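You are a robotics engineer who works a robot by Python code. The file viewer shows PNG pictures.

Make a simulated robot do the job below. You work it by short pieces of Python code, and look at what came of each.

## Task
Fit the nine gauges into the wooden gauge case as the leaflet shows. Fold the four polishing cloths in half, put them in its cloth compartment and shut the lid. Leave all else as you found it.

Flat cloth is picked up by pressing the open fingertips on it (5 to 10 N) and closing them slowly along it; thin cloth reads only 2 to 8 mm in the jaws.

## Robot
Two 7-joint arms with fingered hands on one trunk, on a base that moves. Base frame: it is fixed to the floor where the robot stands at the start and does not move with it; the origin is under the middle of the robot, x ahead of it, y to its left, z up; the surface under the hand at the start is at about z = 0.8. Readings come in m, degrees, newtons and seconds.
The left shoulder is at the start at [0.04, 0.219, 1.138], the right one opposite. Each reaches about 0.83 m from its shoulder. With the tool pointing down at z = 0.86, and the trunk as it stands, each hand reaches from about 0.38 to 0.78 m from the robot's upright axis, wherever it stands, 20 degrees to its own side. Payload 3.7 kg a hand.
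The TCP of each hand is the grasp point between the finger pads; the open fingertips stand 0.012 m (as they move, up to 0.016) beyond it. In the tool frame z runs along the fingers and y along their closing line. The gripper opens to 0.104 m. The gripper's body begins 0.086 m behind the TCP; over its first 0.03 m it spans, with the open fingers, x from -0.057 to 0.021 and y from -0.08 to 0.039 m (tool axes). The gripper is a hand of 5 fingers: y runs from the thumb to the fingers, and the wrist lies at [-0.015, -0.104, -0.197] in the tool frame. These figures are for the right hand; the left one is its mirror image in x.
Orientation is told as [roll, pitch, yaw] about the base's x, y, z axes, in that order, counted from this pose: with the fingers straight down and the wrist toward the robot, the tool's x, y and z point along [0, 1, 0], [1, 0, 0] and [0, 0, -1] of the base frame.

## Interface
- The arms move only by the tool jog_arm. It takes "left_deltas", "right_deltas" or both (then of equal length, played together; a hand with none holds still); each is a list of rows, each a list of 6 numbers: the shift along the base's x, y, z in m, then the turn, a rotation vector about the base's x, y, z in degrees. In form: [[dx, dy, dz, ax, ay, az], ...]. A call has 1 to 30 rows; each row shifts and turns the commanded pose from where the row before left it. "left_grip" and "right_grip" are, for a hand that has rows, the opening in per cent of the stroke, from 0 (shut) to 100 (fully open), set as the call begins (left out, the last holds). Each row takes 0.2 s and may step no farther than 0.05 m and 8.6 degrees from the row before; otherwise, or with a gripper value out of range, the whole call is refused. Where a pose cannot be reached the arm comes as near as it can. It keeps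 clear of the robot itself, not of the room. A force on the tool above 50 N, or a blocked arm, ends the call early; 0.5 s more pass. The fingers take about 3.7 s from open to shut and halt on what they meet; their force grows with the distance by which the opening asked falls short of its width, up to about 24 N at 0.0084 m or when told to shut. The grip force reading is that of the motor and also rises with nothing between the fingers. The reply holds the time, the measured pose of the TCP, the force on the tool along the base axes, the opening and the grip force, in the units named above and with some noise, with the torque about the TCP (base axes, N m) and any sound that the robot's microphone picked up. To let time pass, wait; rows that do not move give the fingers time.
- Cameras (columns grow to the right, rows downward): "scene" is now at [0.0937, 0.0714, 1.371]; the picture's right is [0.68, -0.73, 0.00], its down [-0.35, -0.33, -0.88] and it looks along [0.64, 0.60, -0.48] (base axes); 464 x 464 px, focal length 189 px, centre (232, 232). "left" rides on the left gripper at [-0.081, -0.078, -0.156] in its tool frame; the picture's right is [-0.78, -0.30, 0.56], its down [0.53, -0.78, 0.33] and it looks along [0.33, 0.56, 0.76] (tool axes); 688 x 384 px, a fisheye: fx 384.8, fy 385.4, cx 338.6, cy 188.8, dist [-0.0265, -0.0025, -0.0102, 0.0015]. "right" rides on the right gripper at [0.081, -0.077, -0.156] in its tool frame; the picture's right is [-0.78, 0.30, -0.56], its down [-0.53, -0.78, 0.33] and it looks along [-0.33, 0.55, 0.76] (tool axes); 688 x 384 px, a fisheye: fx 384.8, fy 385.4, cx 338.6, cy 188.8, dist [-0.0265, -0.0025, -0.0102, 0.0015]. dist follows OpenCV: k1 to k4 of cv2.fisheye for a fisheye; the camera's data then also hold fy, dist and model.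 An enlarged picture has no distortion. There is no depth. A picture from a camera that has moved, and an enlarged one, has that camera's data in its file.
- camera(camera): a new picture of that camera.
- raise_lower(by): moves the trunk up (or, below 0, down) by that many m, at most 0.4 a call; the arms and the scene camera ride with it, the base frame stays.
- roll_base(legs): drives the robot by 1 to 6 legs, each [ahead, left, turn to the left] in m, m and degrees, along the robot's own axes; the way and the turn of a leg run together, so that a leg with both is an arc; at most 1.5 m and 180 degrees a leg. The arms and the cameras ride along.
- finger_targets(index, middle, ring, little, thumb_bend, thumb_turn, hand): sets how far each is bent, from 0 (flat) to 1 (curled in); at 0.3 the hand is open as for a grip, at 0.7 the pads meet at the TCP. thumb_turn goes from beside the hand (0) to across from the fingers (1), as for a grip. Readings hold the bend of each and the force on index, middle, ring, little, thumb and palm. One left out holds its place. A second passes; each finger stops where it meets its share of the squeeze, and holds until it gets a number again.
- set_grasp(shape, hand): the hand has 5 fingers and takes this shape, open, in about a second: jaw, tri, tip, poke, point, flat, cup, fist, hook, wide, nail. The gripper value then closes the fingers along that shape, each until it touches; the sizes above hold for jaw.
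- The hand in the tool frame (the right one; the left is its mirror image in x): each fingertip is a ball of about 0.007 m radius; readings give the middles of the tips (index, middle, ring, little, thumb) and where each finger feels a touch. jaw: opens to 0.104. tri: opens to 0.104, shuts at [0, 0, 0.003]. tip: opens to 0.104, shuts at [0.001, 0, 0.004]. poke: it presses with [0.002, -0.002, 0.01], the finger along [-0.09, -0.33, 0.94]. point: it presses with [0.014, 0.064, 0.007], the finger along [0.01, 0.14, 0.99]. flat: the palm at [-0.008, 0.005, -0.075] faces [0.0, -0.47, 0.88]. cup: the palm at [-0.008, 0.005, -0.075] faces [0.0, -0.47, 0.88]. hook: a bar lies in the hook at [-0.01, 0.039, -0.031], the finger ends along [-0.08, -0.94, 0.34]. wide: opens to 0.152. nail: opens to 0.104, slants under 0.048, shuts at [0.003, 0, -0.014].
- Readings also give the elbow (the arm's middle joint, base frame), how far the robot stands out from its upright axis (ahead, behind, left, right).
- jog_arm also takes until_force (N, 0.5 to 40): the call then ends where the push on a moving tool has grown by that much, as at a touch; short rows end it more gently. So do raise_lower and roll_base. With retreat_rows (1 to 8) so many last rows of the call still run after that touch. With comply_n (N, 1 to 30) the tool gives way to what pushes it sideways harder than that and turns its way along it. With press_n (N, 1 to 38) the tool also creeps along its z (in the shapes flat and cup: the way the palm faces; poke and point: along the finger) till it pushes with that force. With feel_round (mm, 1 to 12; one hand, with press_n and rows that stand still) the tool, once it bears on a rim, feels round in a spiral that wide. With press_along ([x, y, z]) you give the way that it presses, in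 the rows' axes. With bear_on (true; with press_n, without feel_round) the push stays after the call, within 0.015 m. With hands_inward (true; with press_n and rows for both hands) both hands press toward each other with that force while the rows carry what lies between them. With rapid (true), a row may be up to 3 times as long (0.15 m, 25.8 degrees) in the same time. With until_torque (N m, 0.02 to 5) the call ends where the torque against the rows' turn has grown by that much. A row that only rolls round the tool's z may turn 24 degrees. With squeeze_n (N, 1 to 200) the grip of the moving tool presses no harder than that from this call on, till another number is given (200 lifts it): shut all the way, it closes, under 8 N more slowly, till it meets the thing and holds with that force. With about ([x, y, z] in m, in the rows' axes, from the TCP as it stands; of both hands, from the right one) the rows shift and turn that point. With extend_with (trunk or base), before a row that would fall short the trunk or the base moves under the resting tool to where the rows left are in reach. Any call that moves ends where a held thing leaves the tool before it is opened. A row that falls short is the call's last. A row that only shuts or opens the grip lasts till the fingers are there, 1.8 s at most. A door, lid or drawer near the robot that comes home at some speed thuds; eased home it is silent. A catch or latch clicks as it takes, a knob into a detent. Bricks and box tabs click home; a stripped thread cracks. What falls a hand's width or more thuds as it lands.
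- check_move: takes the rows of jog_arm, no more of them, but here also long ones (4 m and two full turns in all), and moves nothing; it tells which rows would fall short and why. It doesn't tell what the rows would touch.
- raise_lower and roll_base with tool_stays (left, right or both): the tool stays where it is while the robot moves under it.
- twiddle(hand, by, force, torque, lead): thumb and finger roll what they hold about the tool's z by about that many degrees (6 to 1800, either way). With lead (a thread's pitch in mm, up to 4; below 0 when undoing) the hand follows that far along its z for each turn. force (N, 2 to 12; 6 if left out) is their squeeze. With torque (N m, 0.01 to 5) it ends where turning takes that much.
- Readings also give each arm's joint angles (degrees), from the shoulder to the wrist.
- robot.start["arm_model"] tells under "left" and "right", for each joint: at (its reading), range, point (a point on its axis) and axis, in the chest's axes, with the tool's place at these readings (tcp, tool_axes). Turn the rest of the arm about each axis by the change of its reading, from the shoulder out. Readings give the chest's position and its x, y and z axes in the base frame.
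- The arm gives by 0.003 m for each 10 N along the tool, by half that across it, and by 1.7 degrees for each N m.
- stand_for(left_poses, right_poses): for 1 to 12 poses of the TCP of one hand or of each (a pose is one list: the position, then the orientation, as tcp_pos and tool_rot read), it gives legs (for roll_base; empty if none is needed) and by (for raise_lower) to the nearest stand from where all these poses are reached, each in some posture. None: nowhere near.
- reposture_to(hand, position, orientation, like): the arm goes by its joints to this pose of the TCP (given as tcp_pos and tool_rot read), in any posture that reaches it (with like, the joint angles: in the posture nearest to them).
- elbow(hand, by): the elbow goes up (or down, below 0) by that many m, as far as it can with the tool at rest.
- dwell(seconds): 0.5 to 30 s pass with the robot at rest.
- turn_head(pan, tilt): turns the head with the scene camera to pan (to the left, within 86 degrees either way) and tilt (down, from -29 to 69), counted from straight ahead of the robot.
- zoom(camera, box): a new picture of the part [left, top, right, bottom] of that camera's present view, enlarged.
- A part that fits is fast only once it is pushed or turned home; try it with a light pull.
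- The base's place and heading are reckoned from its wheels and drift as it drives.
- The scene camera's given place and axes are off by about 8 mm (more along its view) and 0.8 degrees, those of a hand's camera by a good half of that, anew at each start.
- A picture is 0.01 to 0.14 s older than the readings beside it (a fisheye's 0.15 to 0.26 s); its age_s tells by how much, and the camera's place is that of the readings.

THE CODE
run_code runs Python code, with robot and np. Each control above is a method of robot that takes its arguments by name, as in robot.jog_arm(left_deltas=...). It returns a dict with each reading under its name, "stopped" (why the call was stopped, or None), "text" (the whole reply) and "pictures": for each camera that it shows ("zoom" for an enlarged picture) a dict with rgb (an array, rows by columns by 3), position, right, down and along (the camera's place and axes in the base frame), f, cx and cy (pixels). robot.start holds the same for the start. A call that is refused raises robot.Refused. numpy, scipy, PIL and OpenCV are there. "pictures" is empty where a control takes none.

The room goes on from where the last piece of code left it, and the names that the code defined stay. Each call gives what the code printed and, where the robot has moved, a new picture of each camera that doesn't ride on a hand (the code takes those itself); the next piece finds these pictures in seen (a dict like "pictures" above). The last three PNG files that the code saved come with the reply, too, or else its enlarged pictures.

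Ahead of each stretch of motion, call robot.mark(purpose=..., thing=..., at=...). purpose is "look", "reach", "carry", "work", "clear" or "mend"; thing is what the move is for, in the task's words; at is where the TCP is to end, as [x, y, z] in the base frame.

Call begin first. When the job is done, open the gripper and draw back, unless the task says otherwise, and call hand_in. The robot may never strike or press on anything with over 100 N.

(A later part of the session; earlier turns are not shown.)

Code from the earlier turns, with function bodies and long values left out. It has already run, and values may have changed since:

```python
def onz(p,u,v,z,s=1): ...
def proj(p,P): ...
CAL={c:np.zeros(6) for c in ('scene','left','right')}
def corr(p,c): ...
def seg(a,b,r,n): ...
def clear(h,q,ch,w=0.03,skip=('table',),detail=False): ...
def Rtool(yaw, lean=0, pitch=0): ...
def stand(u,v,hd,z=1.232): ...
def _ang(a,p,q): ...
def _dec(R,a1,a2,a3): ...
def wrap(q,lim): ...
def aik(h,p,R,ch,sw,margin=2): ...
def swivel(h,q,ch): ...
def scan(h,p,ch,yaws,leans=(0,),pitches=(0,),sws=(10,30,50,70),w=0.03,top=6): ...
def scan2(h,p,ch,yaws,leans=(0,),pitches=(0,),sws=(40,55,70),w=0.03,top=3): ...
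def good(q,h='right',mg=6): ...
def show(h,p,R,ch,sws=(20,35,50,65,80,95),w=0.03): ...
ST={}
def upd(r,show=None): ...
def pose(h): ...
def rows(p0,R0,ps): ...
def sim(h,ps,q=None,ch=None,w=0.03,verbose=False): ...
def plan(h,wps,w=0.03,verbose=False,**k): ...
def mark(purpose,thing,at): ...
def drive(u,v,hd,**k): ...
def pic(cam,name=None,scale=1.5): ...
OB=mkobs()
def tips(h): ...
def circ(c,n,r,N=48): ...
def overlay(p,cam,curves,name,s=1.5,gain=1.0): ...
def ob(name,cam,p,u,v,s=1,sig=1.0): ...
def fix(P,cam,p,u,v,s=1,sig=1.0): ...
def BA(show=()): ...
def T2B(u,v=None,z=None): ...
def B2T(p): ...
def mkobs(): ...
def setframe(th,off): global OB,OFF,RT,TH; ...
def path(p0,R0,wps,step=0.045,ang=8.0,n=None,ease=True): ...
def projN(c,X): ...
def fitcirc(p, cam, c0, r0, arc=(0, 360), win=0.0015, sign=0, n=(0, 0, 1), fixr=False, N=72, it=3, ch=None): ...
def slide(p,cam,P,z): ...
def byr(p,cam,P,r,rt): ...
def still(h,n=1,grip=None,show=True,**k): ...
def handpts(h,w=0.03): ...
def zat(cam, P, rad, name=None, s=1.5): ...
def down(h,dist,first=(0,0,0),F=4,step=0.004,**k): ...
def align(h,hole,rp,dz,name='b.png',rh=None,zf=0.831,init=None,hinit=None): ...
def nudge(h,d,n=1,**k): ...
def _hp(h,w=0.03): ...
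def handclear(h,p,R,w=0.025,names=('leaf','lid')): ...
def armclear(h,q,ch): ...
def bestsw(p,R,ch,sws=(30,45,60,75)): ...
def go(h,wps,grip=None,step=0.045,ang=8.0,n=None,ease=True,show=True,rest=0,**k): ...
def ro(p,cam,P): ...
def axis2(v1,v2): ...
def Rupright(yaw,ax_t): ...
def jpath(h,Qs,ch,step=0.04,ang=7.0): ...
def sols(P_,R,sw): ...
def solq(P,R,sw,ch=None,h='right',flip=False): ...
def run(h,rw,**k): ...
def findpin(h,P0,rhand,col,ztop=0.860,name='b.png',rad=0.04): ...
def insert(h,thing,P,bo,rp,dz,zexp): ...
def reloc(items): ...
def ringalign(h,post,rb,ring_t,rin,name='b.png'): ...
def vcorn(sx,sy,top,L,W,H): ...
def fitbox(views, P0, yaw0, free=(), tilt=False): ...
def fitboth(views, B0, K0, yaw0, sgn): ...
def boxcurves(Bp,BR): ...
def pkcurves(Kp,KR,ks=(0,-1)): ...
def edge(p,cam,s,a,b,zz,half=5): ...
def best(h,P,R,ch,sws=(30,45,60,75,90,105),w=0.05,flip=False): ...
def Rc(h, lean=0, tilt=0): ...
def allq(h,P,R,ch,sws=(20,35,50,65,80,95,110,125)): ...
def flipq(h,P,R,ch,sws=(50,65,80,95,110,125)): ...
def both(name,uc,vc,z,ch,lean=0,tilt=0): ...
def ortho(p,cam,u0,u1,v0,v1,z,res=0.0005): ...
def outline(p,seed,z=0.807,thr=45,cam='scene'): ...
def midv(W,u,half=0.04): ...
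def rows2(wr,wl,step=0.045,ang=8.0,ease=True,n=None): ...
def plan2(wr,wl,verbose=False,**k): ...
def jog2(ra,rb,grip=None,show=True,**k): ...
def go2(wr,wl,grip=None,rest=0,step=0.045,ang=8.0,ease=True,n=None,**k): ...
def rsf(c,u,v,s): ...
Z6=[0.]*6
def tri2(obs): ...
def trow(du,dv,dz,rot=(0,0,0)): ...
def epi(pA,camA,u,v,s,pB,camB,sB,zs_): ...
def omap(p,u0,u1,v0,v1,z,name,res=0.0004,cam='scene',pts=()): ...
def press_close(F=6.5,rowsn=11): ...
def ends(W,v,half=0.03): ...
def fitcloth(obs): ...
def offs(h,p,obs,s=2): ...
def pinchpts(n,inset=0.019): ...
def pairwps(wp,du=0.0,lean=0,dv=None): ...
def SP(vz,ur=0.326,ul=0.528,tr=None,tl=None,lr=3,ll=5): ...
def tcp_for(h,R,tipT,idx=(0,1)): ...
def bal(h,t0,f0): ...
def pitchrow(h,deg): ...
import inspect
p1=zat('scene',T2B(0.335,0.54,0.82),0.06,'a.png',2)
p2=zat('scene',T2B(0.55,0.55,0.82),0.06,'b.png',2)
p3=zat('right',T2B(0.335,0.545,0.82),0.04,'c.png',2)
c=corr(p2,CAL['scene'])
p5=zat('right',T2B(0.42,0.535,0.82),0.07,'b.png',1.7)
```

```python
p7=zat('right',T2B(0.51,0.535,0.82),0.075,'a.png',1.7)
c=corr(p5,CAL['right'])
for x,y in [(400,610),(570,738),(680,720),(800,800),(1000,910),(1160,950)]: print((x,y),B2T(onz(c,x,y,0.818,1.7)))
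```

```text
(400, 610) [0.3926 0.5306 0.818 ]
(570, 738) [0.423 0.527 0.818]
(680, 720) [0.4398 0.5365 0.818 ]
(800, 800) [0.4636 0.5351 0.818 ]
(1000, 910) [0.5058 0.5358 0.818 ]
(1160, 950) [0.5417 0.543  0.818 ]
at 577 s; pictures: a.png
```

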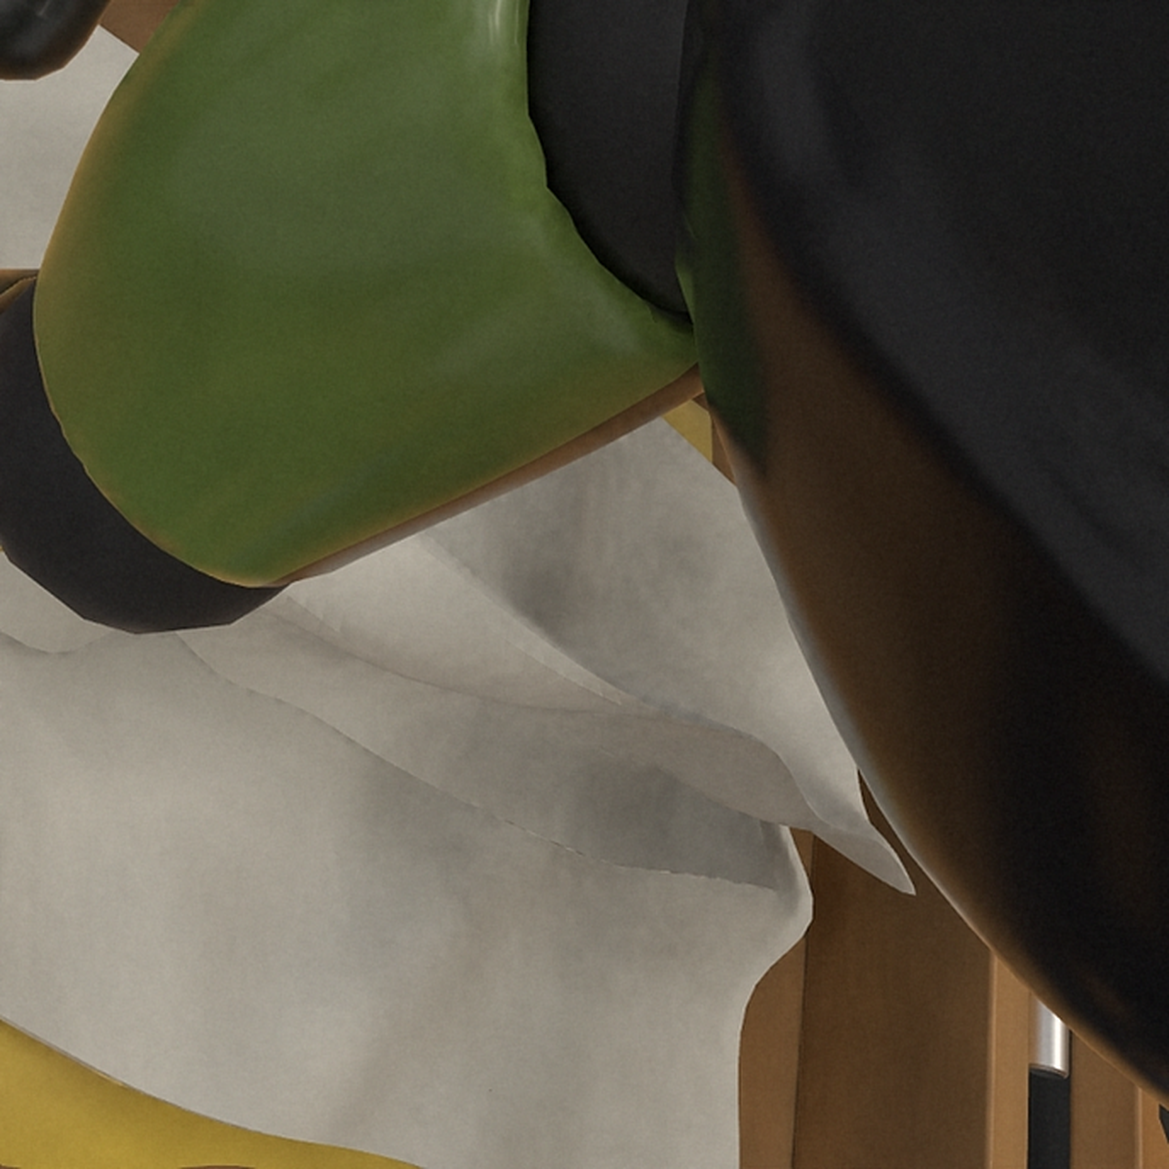

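```python
print(ST['right_fingertips'],ST['left_fingertips'])
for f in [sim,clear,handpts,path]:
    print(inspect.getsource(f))
print(OB)
def tipoff(h,g,which):
    y=0.0078+0.052*g/100
    z=np.interp(g,[0,22,56,100],[0.004,0.0045,0.005,0.003])
    sx=1 if h=='right' else -1
    return np.array([0,-y,z-0.001]) if which=='thumb' else np.array([-0.0005*sx,y,z])
Rr=Rc('right',2,18);Rl=Rc('left',6,18)
tr=T2B(0.365,0.541,0.850)-Rr@tipoff('right',40,'thumb')
tl=T2B(0.530,0.525,0.835)-Rl@tipoff('left',40,'f')
print(B2T(tr),B2T(tl))
plan2([(tr,Rr)],[(tl,Rl)],verbose=True)
```

```text
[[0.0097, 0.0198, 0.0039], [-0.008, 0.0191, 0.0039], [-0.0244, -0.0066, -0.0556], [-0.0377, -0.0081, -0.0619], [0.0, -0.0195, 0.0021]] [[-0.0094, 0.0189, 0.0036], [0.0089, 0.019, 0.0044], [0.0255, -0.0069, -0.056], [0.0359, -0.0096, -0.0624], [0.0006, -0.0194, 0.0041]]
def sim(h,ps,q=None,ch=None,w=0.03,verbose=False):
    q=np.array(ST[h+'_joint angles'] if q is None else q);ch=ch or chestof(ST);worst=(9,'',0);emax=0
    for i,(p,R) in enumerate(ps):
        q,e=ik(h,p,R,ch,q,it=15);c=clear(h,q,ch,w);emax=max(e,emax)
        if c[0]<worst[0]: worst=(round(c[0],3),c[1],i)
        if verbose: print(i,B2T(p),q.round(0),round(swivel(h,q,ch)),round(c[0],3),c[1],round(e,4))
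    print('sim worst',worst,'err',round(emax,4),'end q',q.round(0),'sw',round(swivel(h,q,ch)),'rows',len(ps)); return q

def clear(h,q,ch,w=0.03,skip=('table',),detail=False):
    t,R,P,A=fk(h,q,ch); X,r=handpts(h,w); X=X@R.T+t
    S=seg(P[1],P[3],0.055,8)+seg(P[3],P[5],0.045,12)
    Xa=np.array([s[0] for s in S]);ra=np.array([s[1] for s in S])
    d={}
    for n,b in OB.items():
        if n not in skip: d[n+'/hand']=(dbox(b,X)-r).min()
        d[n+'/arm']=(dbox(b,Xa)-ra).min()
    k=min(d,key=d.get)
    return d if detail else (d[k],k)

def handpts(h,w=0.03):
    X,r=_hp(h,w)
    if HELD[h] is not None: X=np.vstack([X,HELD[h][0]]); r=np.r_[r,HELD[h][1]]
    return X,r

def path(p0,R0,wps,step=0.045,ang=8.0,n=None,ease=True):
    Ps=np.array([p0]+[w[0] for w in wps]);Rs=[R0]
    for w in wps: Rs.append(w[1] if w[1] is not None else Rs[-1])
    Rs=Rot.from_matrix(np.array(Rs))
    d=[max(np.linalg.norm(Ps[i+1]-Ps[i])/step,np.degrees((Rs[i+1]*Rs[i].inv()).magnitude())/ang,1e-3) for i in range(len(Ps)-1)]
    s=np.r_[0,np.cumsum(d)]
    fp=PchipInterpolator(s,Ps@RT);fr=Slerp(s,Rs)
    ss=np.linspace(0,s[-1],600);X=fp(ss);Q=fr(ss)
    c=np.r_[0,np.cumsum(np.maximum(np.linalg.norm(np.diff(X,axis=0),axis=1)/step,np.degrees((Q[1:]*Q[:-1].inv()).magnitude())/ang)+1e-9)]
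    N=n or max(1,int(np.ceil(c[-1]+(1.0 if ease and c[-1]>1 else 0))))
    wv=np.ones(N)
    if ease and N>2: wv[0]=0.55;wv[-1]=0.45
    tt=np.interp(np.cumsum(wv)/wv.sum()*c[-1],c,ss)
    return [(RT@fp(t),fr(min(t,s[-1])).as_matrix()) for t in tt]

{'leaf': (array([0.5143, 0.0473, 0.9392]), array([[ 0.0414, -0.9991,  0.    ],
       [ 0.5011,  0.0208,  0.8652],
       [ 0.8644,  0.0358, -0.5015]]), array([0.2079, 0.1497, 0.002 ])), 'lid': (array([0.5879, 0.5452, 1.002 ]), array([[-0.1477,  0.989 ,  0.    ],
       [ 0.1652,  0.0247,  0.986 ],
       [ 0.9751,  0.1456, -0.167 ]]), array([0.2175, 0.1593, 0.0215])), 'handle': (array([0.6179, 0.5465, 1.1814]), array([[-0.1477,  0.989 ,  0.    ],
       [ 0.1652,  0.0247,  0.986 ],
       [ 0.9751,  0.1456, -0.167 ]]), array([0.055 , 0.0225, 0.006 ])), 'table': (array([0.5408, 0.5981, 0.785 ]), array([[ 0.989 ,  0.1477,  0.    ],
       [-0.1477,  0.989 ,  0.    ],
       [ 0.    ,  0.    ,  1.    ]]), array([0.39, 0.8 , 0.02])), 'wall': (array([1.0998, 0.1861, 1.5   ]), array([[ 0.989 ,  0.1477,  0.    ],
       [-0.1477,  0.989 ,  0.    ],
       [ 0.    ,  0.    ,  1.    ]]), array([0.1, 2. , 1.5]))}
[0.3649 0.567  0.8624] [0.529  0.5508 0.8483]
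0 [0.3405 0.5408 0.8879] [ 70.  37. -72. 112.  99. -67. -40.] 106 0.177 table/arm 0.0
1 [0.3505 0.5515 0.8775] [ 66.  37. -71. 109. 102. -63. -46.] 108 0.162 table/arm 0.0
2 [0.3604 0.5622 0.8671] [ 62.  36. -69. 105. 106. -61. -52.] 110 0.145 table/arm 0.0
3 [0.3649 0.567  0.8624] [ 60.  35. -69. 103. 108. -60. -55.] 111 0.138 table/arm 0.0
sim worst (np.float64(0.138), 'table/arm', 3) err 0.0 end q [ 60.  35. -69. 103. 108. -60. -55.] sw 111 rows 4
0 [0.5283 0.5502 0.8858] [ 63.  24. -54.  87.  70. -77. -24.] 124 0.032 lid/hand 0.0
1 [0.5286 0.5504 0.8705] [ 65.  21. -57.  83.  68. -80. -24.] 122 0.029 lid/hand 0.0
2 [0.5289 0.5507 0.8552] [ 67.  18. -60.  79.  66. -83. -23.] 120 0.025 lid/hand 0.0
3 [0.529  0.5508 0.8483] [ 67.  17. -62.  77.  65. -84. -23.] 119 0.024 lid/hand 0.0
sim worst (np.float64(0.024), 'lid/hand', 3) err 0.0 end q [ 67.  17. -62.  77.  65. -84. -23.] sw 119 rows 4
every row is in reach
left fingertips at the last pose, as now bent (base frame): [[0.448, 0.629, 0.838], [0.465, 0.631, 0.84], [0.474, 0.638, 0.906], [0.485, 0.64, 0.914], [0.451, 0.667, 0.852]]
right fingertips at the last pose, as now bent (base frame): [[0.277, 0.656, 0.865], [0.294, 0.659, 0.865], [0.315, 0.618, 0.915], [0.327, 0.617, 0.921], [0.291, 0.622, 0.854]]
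at 577 s; pictures: scene
```

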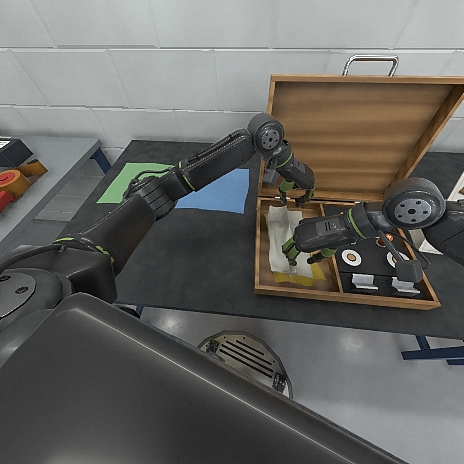

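```python
tr=T2B(0.365,0.541,0.848)-Rr@tipoff('right',40,'thumb')
tl=T2B(0.528,0.522,0.828)-Rl@tipoff('left',40,'f')
mark('mend','white polishing cloth',tr)
r=go2([(tr,Rr)],[(tl,Rl)],grip=40,rest=1,step=0.02,ang=4)
print([B2T(t).round(4) for t in tips('right')],[B2T(t).round(4) for t in tips('left')])
p1=zat('scene',T2B(0.45,0.54,0.82),0.16,'a.png',2)
p2=zat('right',T2B(0.37,0.54,0.82),0.05,'b.png',1.5)
p3=zat('left',T2B(0.52,0.54,0.82),0.05,'c.png',1.5)
```

```text
right T [0.3643 0.5676 0.8603] rot [-1.7, -18.2, 98.5] F [-0.1, 0.2, 0.2] w 0.0396 gf 0.0 ff [0.0, 0.0, 0.0, 0.0, 0.0, 0.0] q [58.9, 35.2, -68.0, 103.1, 107.8, -60.0, -55.5] sw 111
left T [0.5266 0.5481 0.8416] rot [5.9, 18.2, -81.5] F [0.7, -0.2, 1.4] w 0.0389 gf 0.0 ff [0.0, 0.0, 0.0, 0.0, 0.1, 0.0] q [66.6, 16.1, -62.2, 77.1, 64.7, -84.2, -23.0] sw 120
>> None ["left joints allow a turn about the tool's z of: [60.0, -80.0]", "right joints allow a turn about the tool's z of: [180.0, -90.0]"]
[array([0.3548, 0.5942, 0.8651]), array([0.3723, 0.5939, 0.865 ]), array([0.387 , 0.5437, 0.9117]), array([0.4002, 0.5402, 0.9176]), array([0.3644, 0.5409, 0.849 ])] [array([0.5179, 0.5228, 0.8283]), array([0.536 , 0.5227, 0.8298]), array([0.5462, 0.5364, 0.8992]), array([0.5559, 0.5367, 0.9071]), array([0.5268, 0.5754, 0.8482])]
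at 579 s; pictures: scene, a.png, b.png, c.png
```

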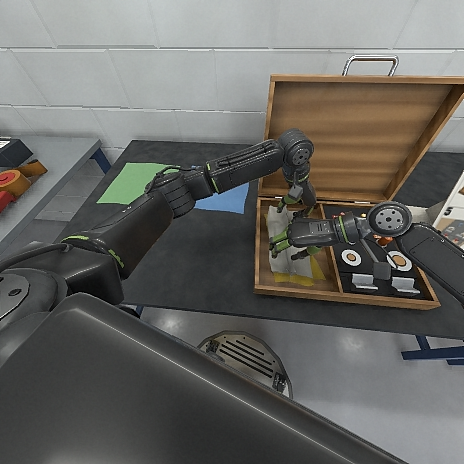

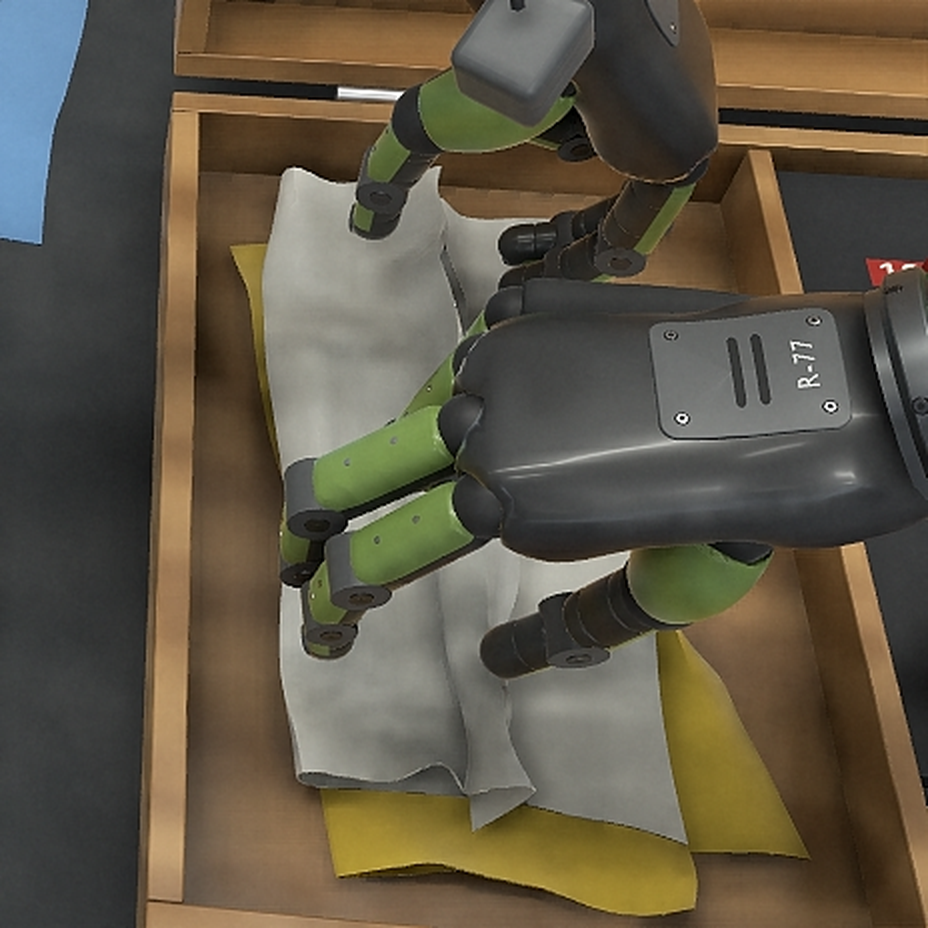

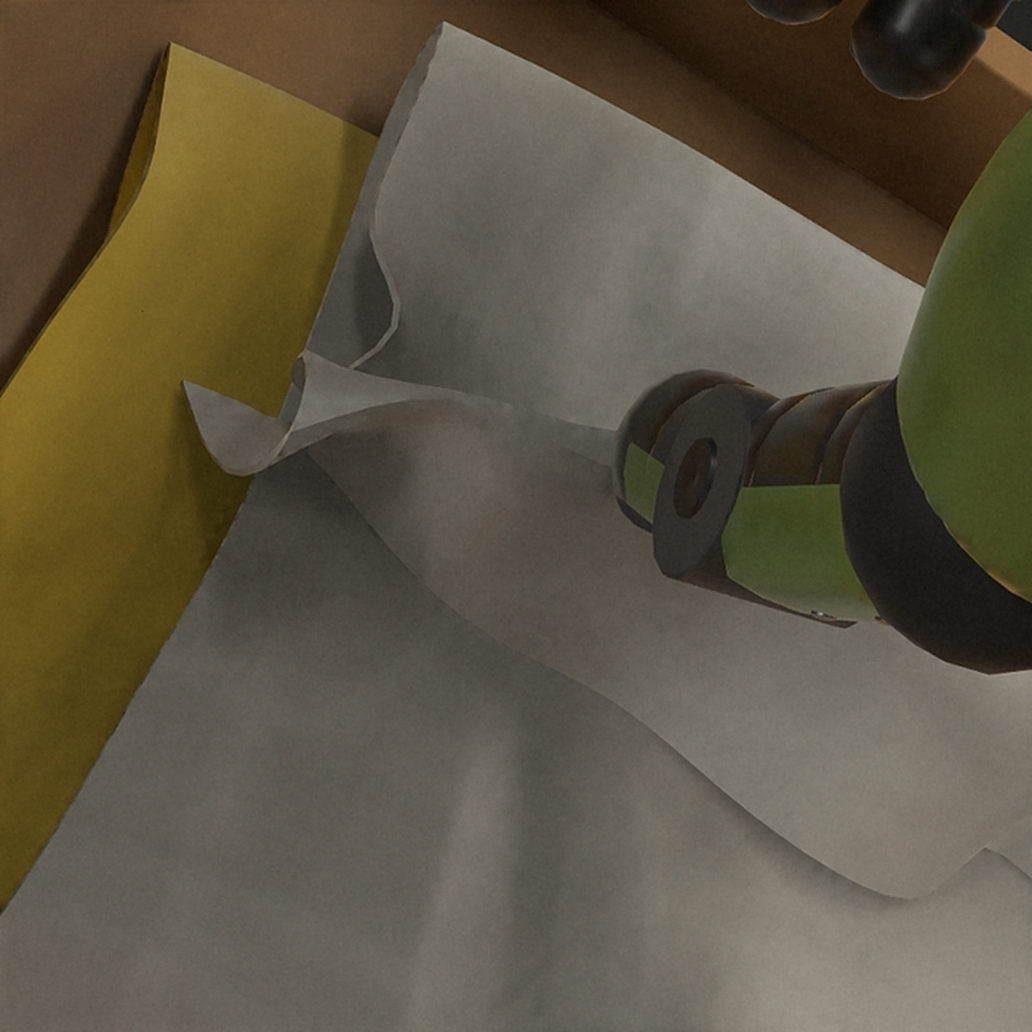

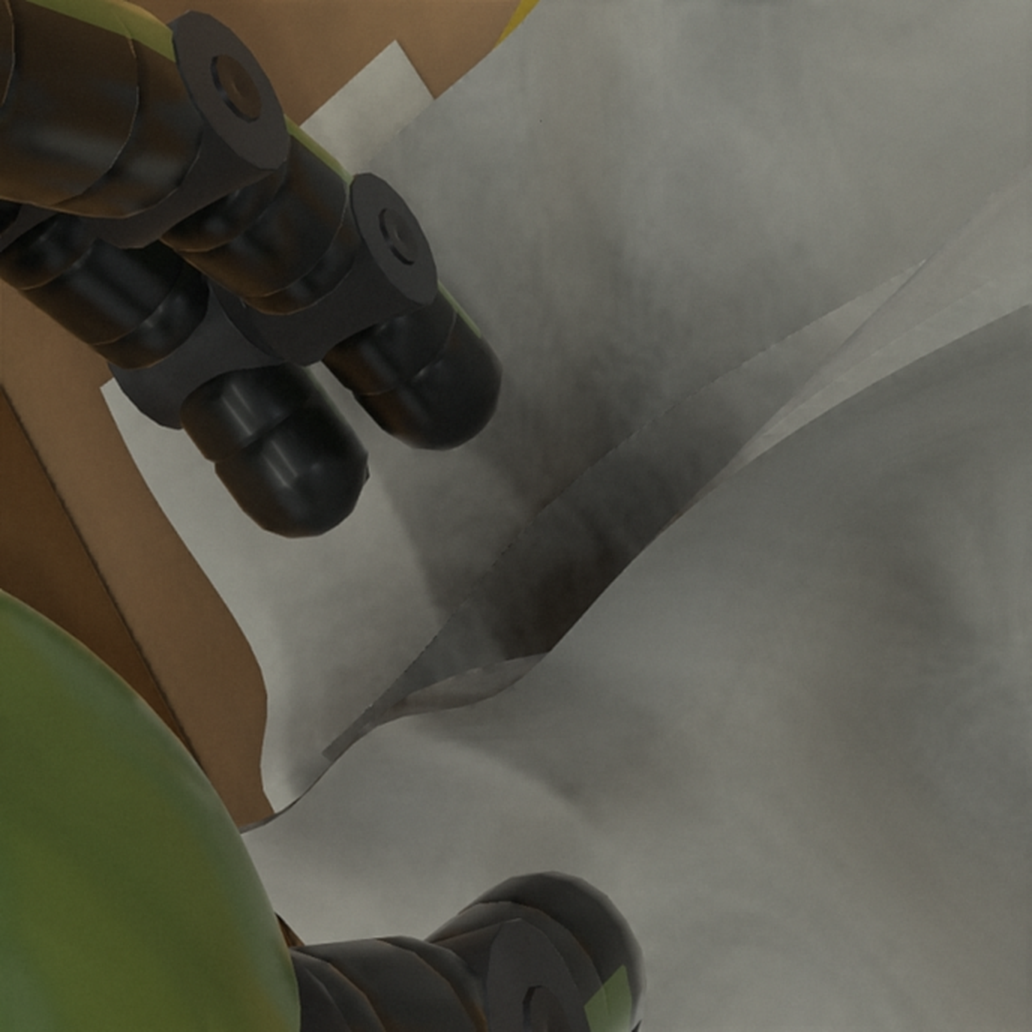

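```python
c=corr(p3,CAL['left'])
for x,y in [(325,752),(440,630),(530,520),(700,390),(925,260),(103,387)]: print((x,y),B2T(onz(c,x,y,0.814,1.5)))
c=corr(p2,CAL['right'])
for x,y in [(310,455),(400,570),(500,640),(620,705),(900,897),(183,381)]: print((x,y),B2T(onz(c,x,y,0.82,1.5)))
for x,y in [(440,397),(520,408),(610,430)]: print('ridge',(x,y),[B2T(onz(c,x,y,z,1.5)).round(3) for z in (0.825,0.83,0.835)])
```

```text
(325, 752) [0.5594 0.5517 0.814 ]
(440, 630) [0.5384 0.5474 0.814 ]
(530, 520) [0.5222 0.543  0.814 ]
(700, 390) [0.498  0.5417 0.814 ]
(925, 260) [0.4717 0.5436 0.814 ]
(103, 387) [0.5637 0.4998 0.814 ]
(310, 455) [0.3385 0.5401 0.82  ]
(400, 570) [0.3516 0.5332 0.82  ]
(500, 640) [0.3645 0.5312 0.82  ]
(620, 705) [0.3801 0.5305 0.82  ]
(900, 897) [0.4204 0.5245 0.82  ]
(183, 381) [0.3236 0.5411 0.82  ]
ridge (440, 397) [array([0.348, 0.55 , 0.825]), array([0.346, 0.546, 0.83 ]), array([0.344, 0.543, 0.835])]
ridge (520, 408) [array([0.357, 0.554, 0.825]), array([0.355, 0.55 , 0.83 ]), array([0.353, 0.546, 0.835])]
ridge (610, 430) [array([0.369, 0.557, 0.825]), array([0.366, 0.553, 0.83 ]), array([0.364, 0.549, 0.835])]
at 579 s; pictures: none, as the robot has not moved
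```

```python
f0r=np.array(ST['right_wrist_force']);f0l=np.array(ST['left_wrist_force'])
ra=[trow(0,0.0002,-0.0035)]*5
rb=[trow(0.0002,0.007,-0.001)]*5
r=jog2(ra,rb)
print([B2T(t).round(4) for t in tips('right')][4],[B2T(t).round(4) for t in tips('left')][:2])
p3=zat('left',T2B(0.52,0.55,0.82),0.05,'c.png',1.5)
p2=zat('right',T2B(0.37,0.54,0.82),0.05,'b.png',1.5)
```

```text
right T [0.3641 0.568  0.8439] rot [-1.8, -18.2, 98.5] F [-0.1, -0.2, 0.7] w 0.0396 gf 0.0 ff [0.0, 0.0, 0.0, 0.0, 0.0, 0.1] q [57.2, 35.0, -68.5, 102.0, 107.0, -59.3, -57.4] sw 111
left T [0.5284 0.5838 0.8362] rot [6.1, 18.1, -81.5] F [0.8, -0.3, 1.5] w 0.0389 gf 0.0 ff [0.0, 0.0, 0.0, 0.0, 0.0, 0.0] q [64.4, 22.0, -61.0, 82.7, 65.5, -84.4, -23.8] sw 119
>> None ["left joints allow a turn about the tool's z of: [70.0, -100.0]", "right joints allow a turn about the tool's z of: [180.0, -150.0]"]
[0.3641 0.5413 0.8326] [array([0.5198, 0.5585, 0.8229]), array([0.5378, 0.5584, 0.8245])]
at 580 s; pictures: scene, c.png, b.png
```

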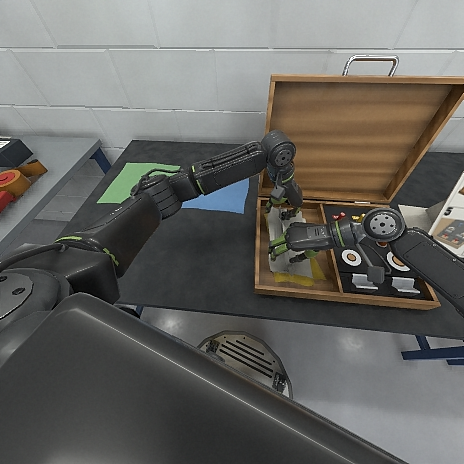

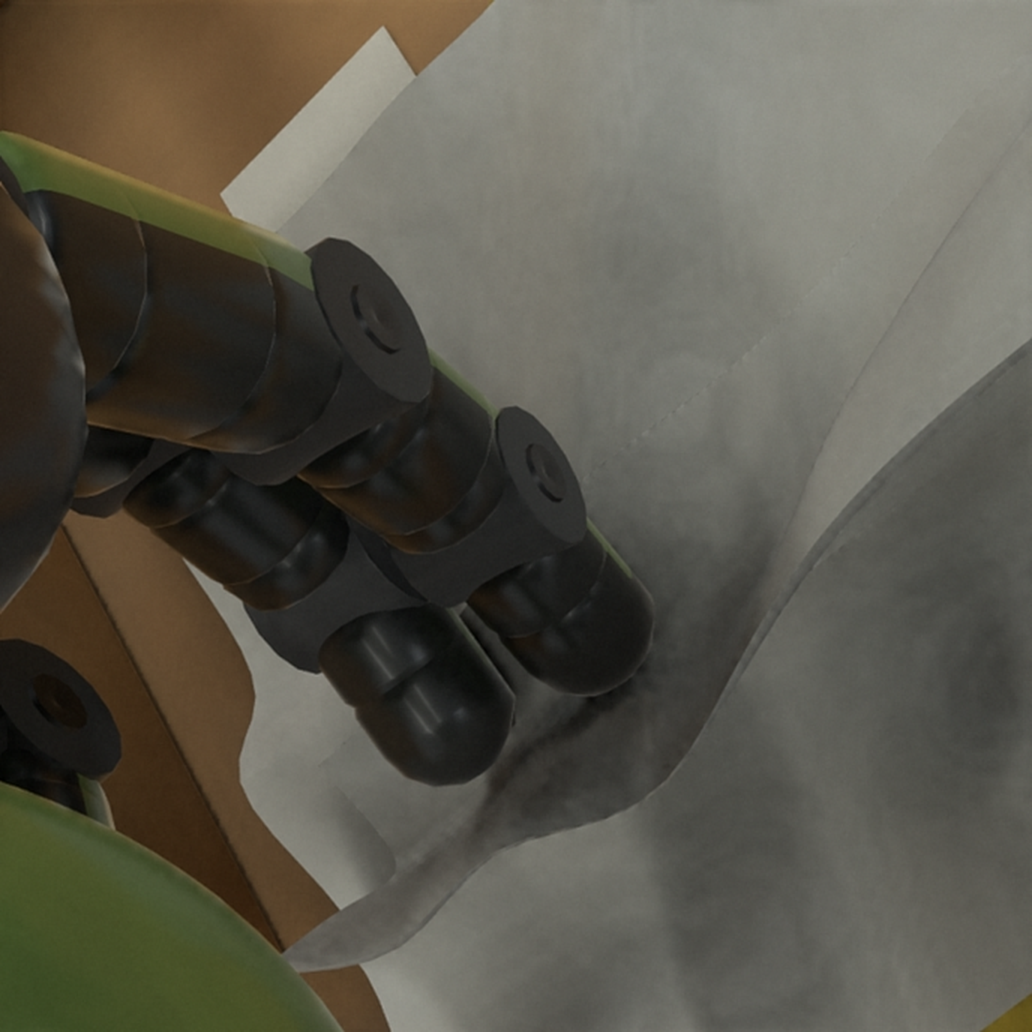

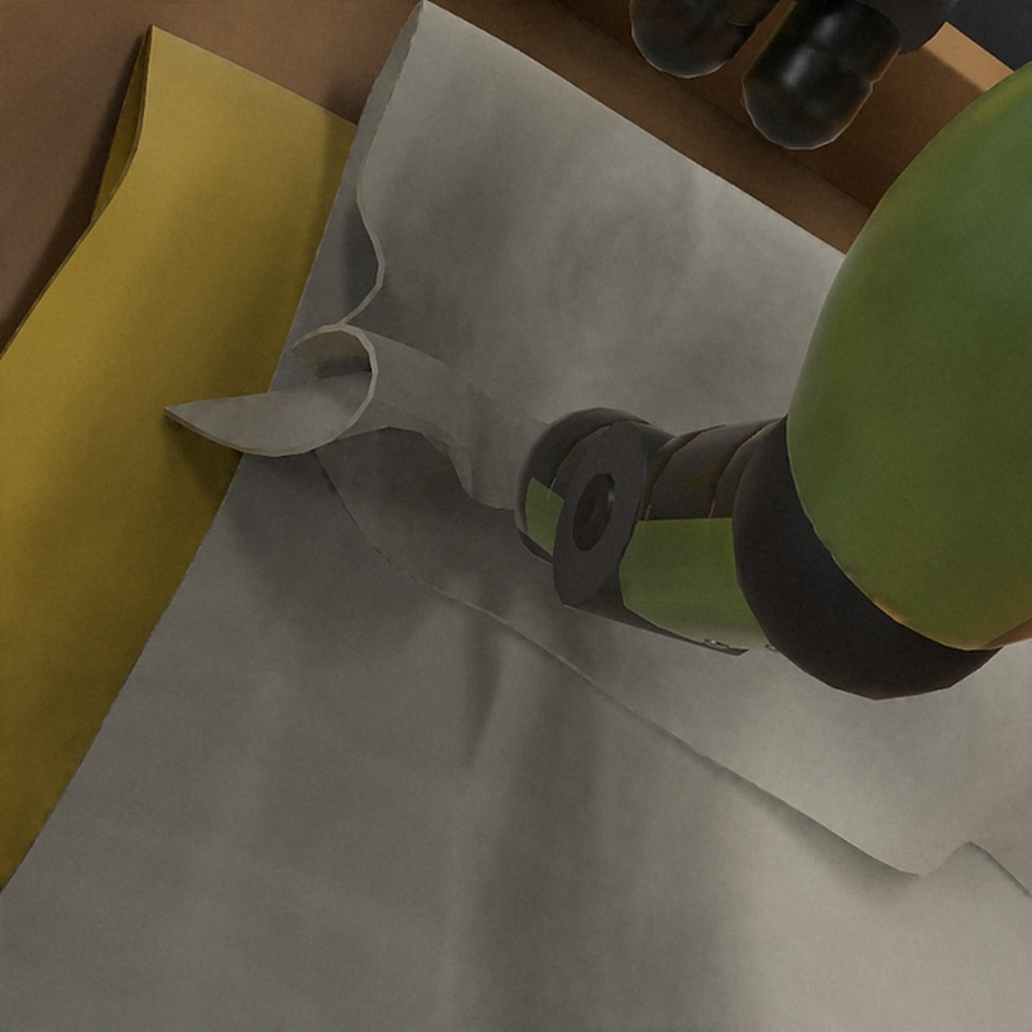

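```python
c=corr(p2,CAL['right'])
for x,y in [(320,460),(400,570),(500,620),(620,705)]: print((x,y),B2T(onz(c,x,y,0.819,1.5)))
for x,y in [(440,440),(480,500),(510,510)]: print('ridge',(x,y),[B2T(onz(c,x,y,z,1.5)).round(4) for z in (0.82,0.825,0.83)])
print((proj(c,tips('right')[4])+.5)*1.5,(proj(c,tips('right')[4]-[0,0,0.013])+.5)*1.5)
p1=zat('scene',T2B(0.36,0.54,0.82),0.05,'a.png',2)
p4=zat('left',T2B(0.37,0.54,0.82),0.05,'c.png',1.5)
```

```text
(320, 460) [0.3415 0.5387 0.819 ]
(400, 570) [0.3534 0.5317 0.819 ]
(500, 620) [0.3658 0.5319 0.819 ]
(620, 705) [0.3821 0.5294 0.819 ]
ridge (440, 440) [array([0.3533, 0.547 , 0.82  ]), array([0.351 , 0.5433, 0.825 ]), array([0.3487, 0.5396, 0.83  ])]
ridge (480, 500) [array([0.3597, 0.5428, 0.82  ]), array([0.3572, 0.5392, 0.825 ]), array([0.3547, 0.5356, 0.83  ])]
ridge (510, 510) [array([0.3635, 0.5435, 0.82  ]), array([0.3609, 0.5399, 0.825 ]), array([0.3582, 0.5363, 0.83  ])]
[581.0322 483.6581] [509.1214 531.9084]
at 580 s; pictures: a.png, c.png
```

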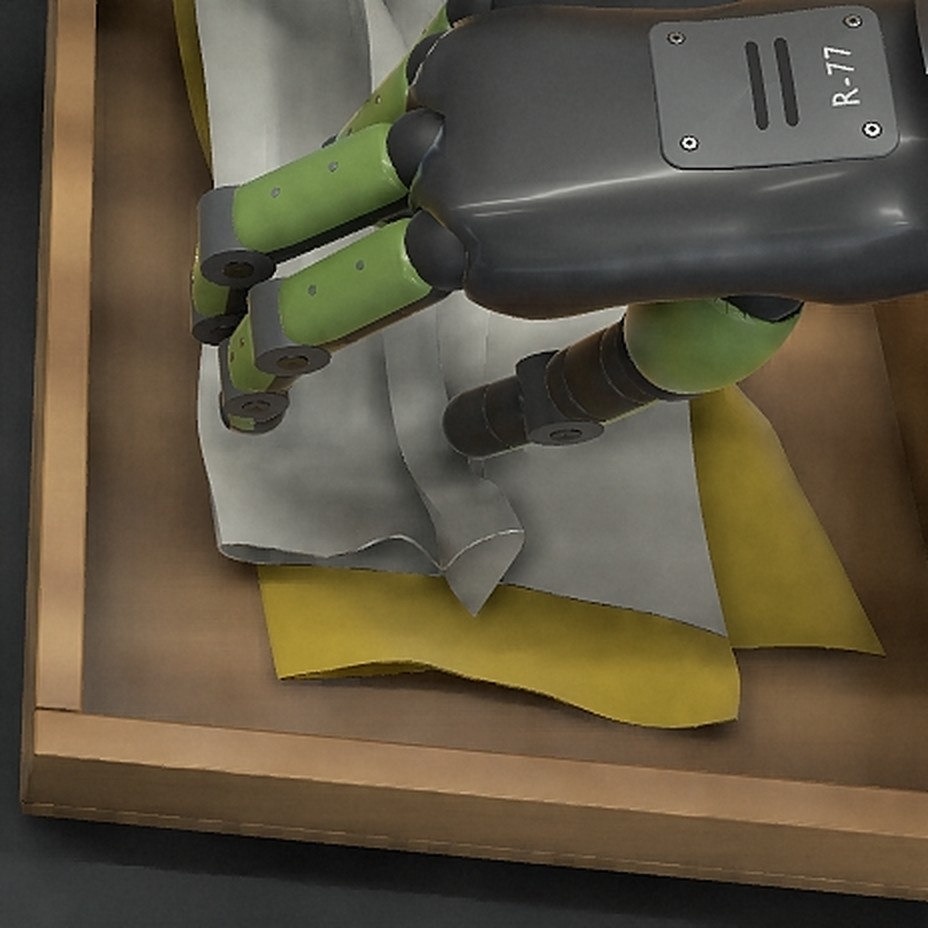

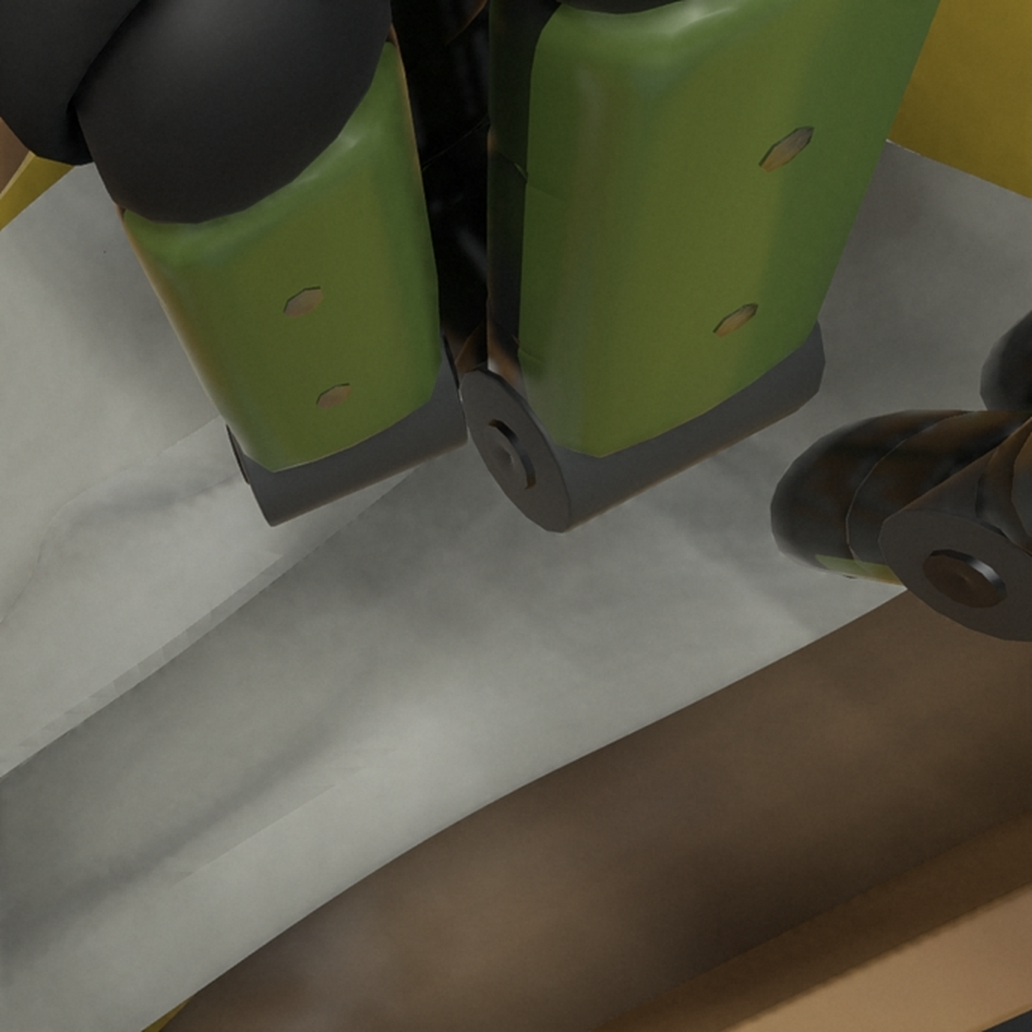

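```python
ra=[trow(0,-0.005,0.001),trow(0,-0.005,-0.001),trow(0,0,-0.004),trow(0,0.004,-0.0005),trow(0,0.004,-0.0005)]
rb=[Z6,Z6,Z6,trow(0,0,-0.001),trow(0,0,-0.001)]
r=jog2(ra,rb)
print([B2T(t).round(4) for t in tips('right')][4],[B2T(t).round(4) for t in tips('left')][:2])
r=jog2([Z6]*4,[Z6]*4,press_n=4.5,press_along=[0,0,-1])
print([B2T(t).round(4) for t in tips('right')][4],[B2T(t).round(4) for t in tips('left')][:2])
p3=zat('left',T2B(0.52,0.55,0.82),0.05,'c.png',1.5)
p2=zat('right',T2B(0.37,0.54,0.82),0.05,'b.png',1.5)
```

```text
right T [0.3639 0.5666 0.8386] rot [-1.8, -18.2, 98.5] F [-0.3, -0.1, 0.4] w 0.0396 gf 0.0 ff [0.0, 0.1, 0.1, 0.1, 0.0, 0.0] q [57.4, 35.3, -69.6, 101.6, 107.6, -58.5, -58.5] sw 110
left T [0.5278 0.5834 0.8345] rot [6.1, 18.1, -81.5] F [0.7, -0.5, 1.4] w 0.0389 gf 0.1 ff [0.1, 0.0, 0.0, 0.1, 0.0, 0.0] q [64.2, 21.9, -61.1, 82.6, 65.3, -84.2, -23.8] sw 119
>> None ["left joints allow a turn about the tool's z of: [70.0, -110.0]", "right joints allow a turn about the tool's z of: [190.0, -140.0]"]
[0.3639 0.5399 0.8273] [array([0.5192, 0.5581, 0.8212]), array([0.5372, 0.558 , 0.8228])]
right T [0.364  0.5663 0.8323] rot [-1.8, -18.2, 98.5] F [-0.3, 0.1, 1.2] w 0.0403 gf 0.1 ff [0.0, 0.0, 0.0, 0.0, 0.0, 0.0] q [56.7, 35.1, -69.8, 101.1, 107.3, -58.2, -59.2] sw 110
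left T [0.5278 0.5826 0.8308] rot [6.1, 18.1, -81.5] F [0.8, 0.0, 1.5] w 0.0389 gf 0.1 ff [0.0, 0.0, 0.0, 0.1, 0.0, 0.1] q [63.9, 21.8, -61.3, 82.4, 65.1, -83.8, -23.9] sw 119
>> None ["left joints allow a turn about the tool's z of: [70.0, -100.0]", "right joints allow a turn about the tool's z of: [190.0, -140.0]"]
[0.3641 0.5396 0.821 ] [array([0.5192, 0.5572, 0.8175]), array([0.5372, 0.5572, 0.8191])]
at 584 s; pictures: scene, c.png, b.png
```

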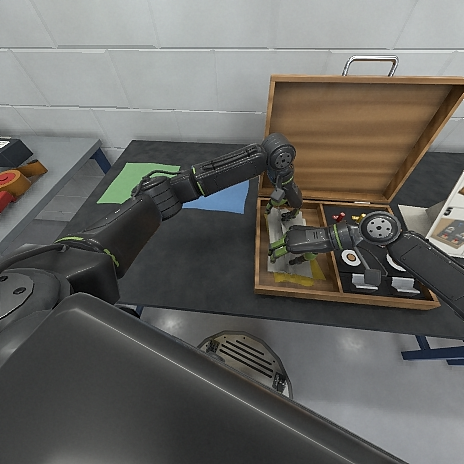

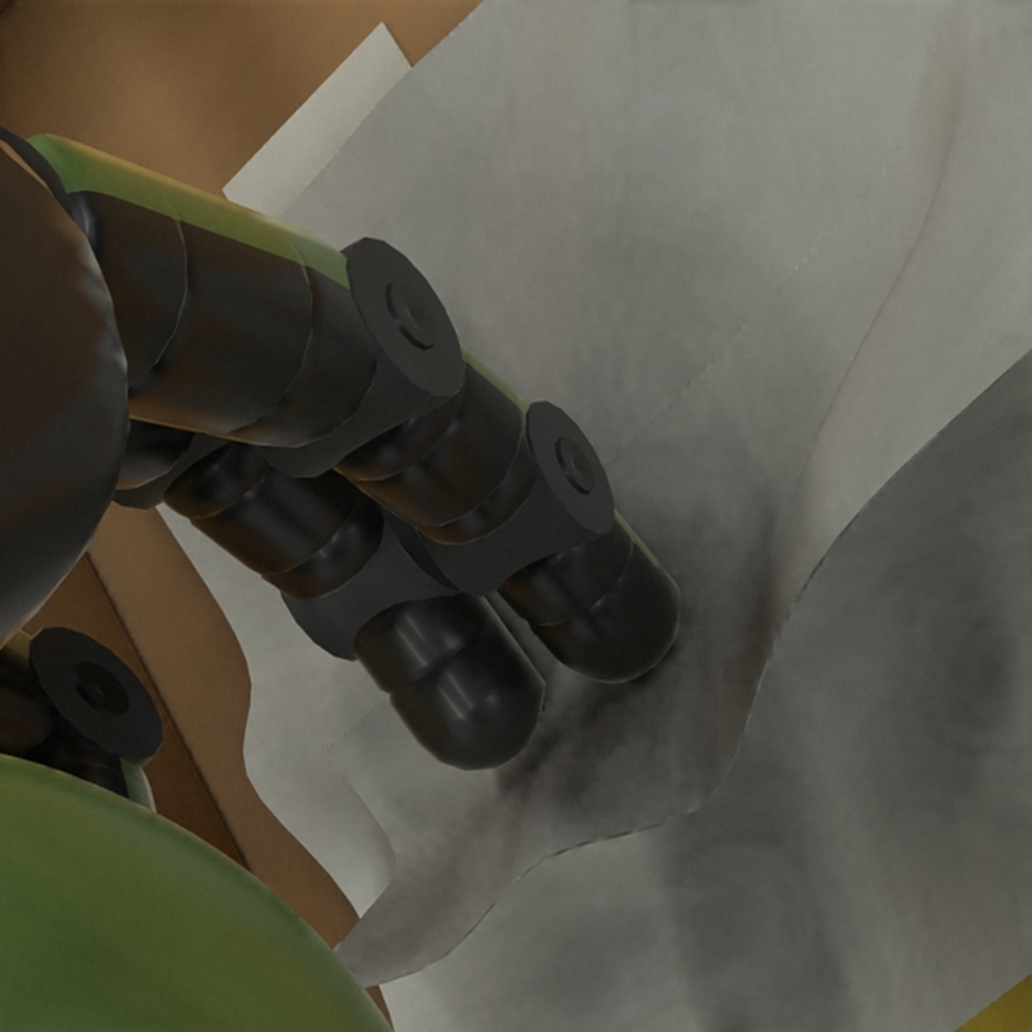

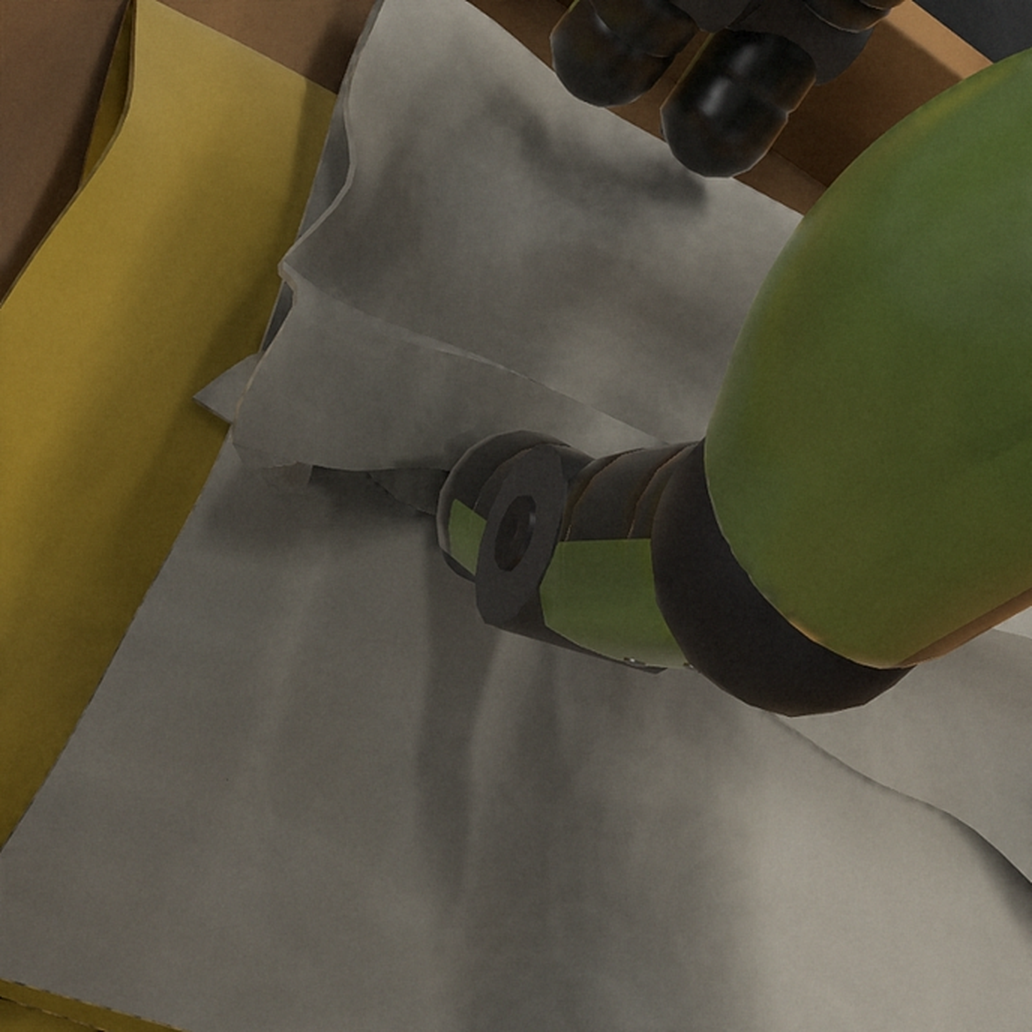

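```python
r=jog2([Z6]*3+[trow(0,-0.005,0)]*3,[Z6]*3+[trow(0,-0.005,0)]*3,press_n=4.5,press_along=[0,0,-1])
print([B2T(t).round(4) for t in tips('right')][4],[B2T(t).round(4) for t in tips('left')][:2])
p1=zat('scene',T2B(0.45,0.54,0.82),0.16,'a.png',2)
p3=zat('left',T2B(0.52,0.55,0.82),0.06,'c.png',1.5)
p2=zat('right',T2B(0.37,0.54,0.82),0.06,'b.png',1.5)
```

```text
right T [0.3638 0.5524 0.8311] rot [-1.9, -18.2, 98.6] F [-0.5, 2.0, 4.5] w 0.0403 gf 0.0 ff [0.1, 0.0, 0.1, 0.0, 0.0, 0.0] q [56.0, 36.7, -68.7, 100.4, 108.7, -59.5, -61.7] sw 110
left T [0.5273 0.5682 0.8267] rot [6.0, 18.1, -81.5] F [0.3, 0.7, 2.8] w 0.0403 gf 0.0 ff [0.0, 0.0, 0.0, 0.1, 0.0, 0.0] q [64.2, 19.3, -61.8, 79.7, 64.3, -83.2, -23.9] sw 119
>> None ["left joints allow a turn about the tool's z of: [60.0, -100.0]", "right joints allow a turn about the tool's z of: [190.0, -140.0]"]
[0.3648 0.5276 0.8203] [array([0.5185, 0.5442, 0.8134]), array([0.5367, 0.5428, 0.815 ])]
at 585 s; pictures: scene, a.png, c.png, b.png
```

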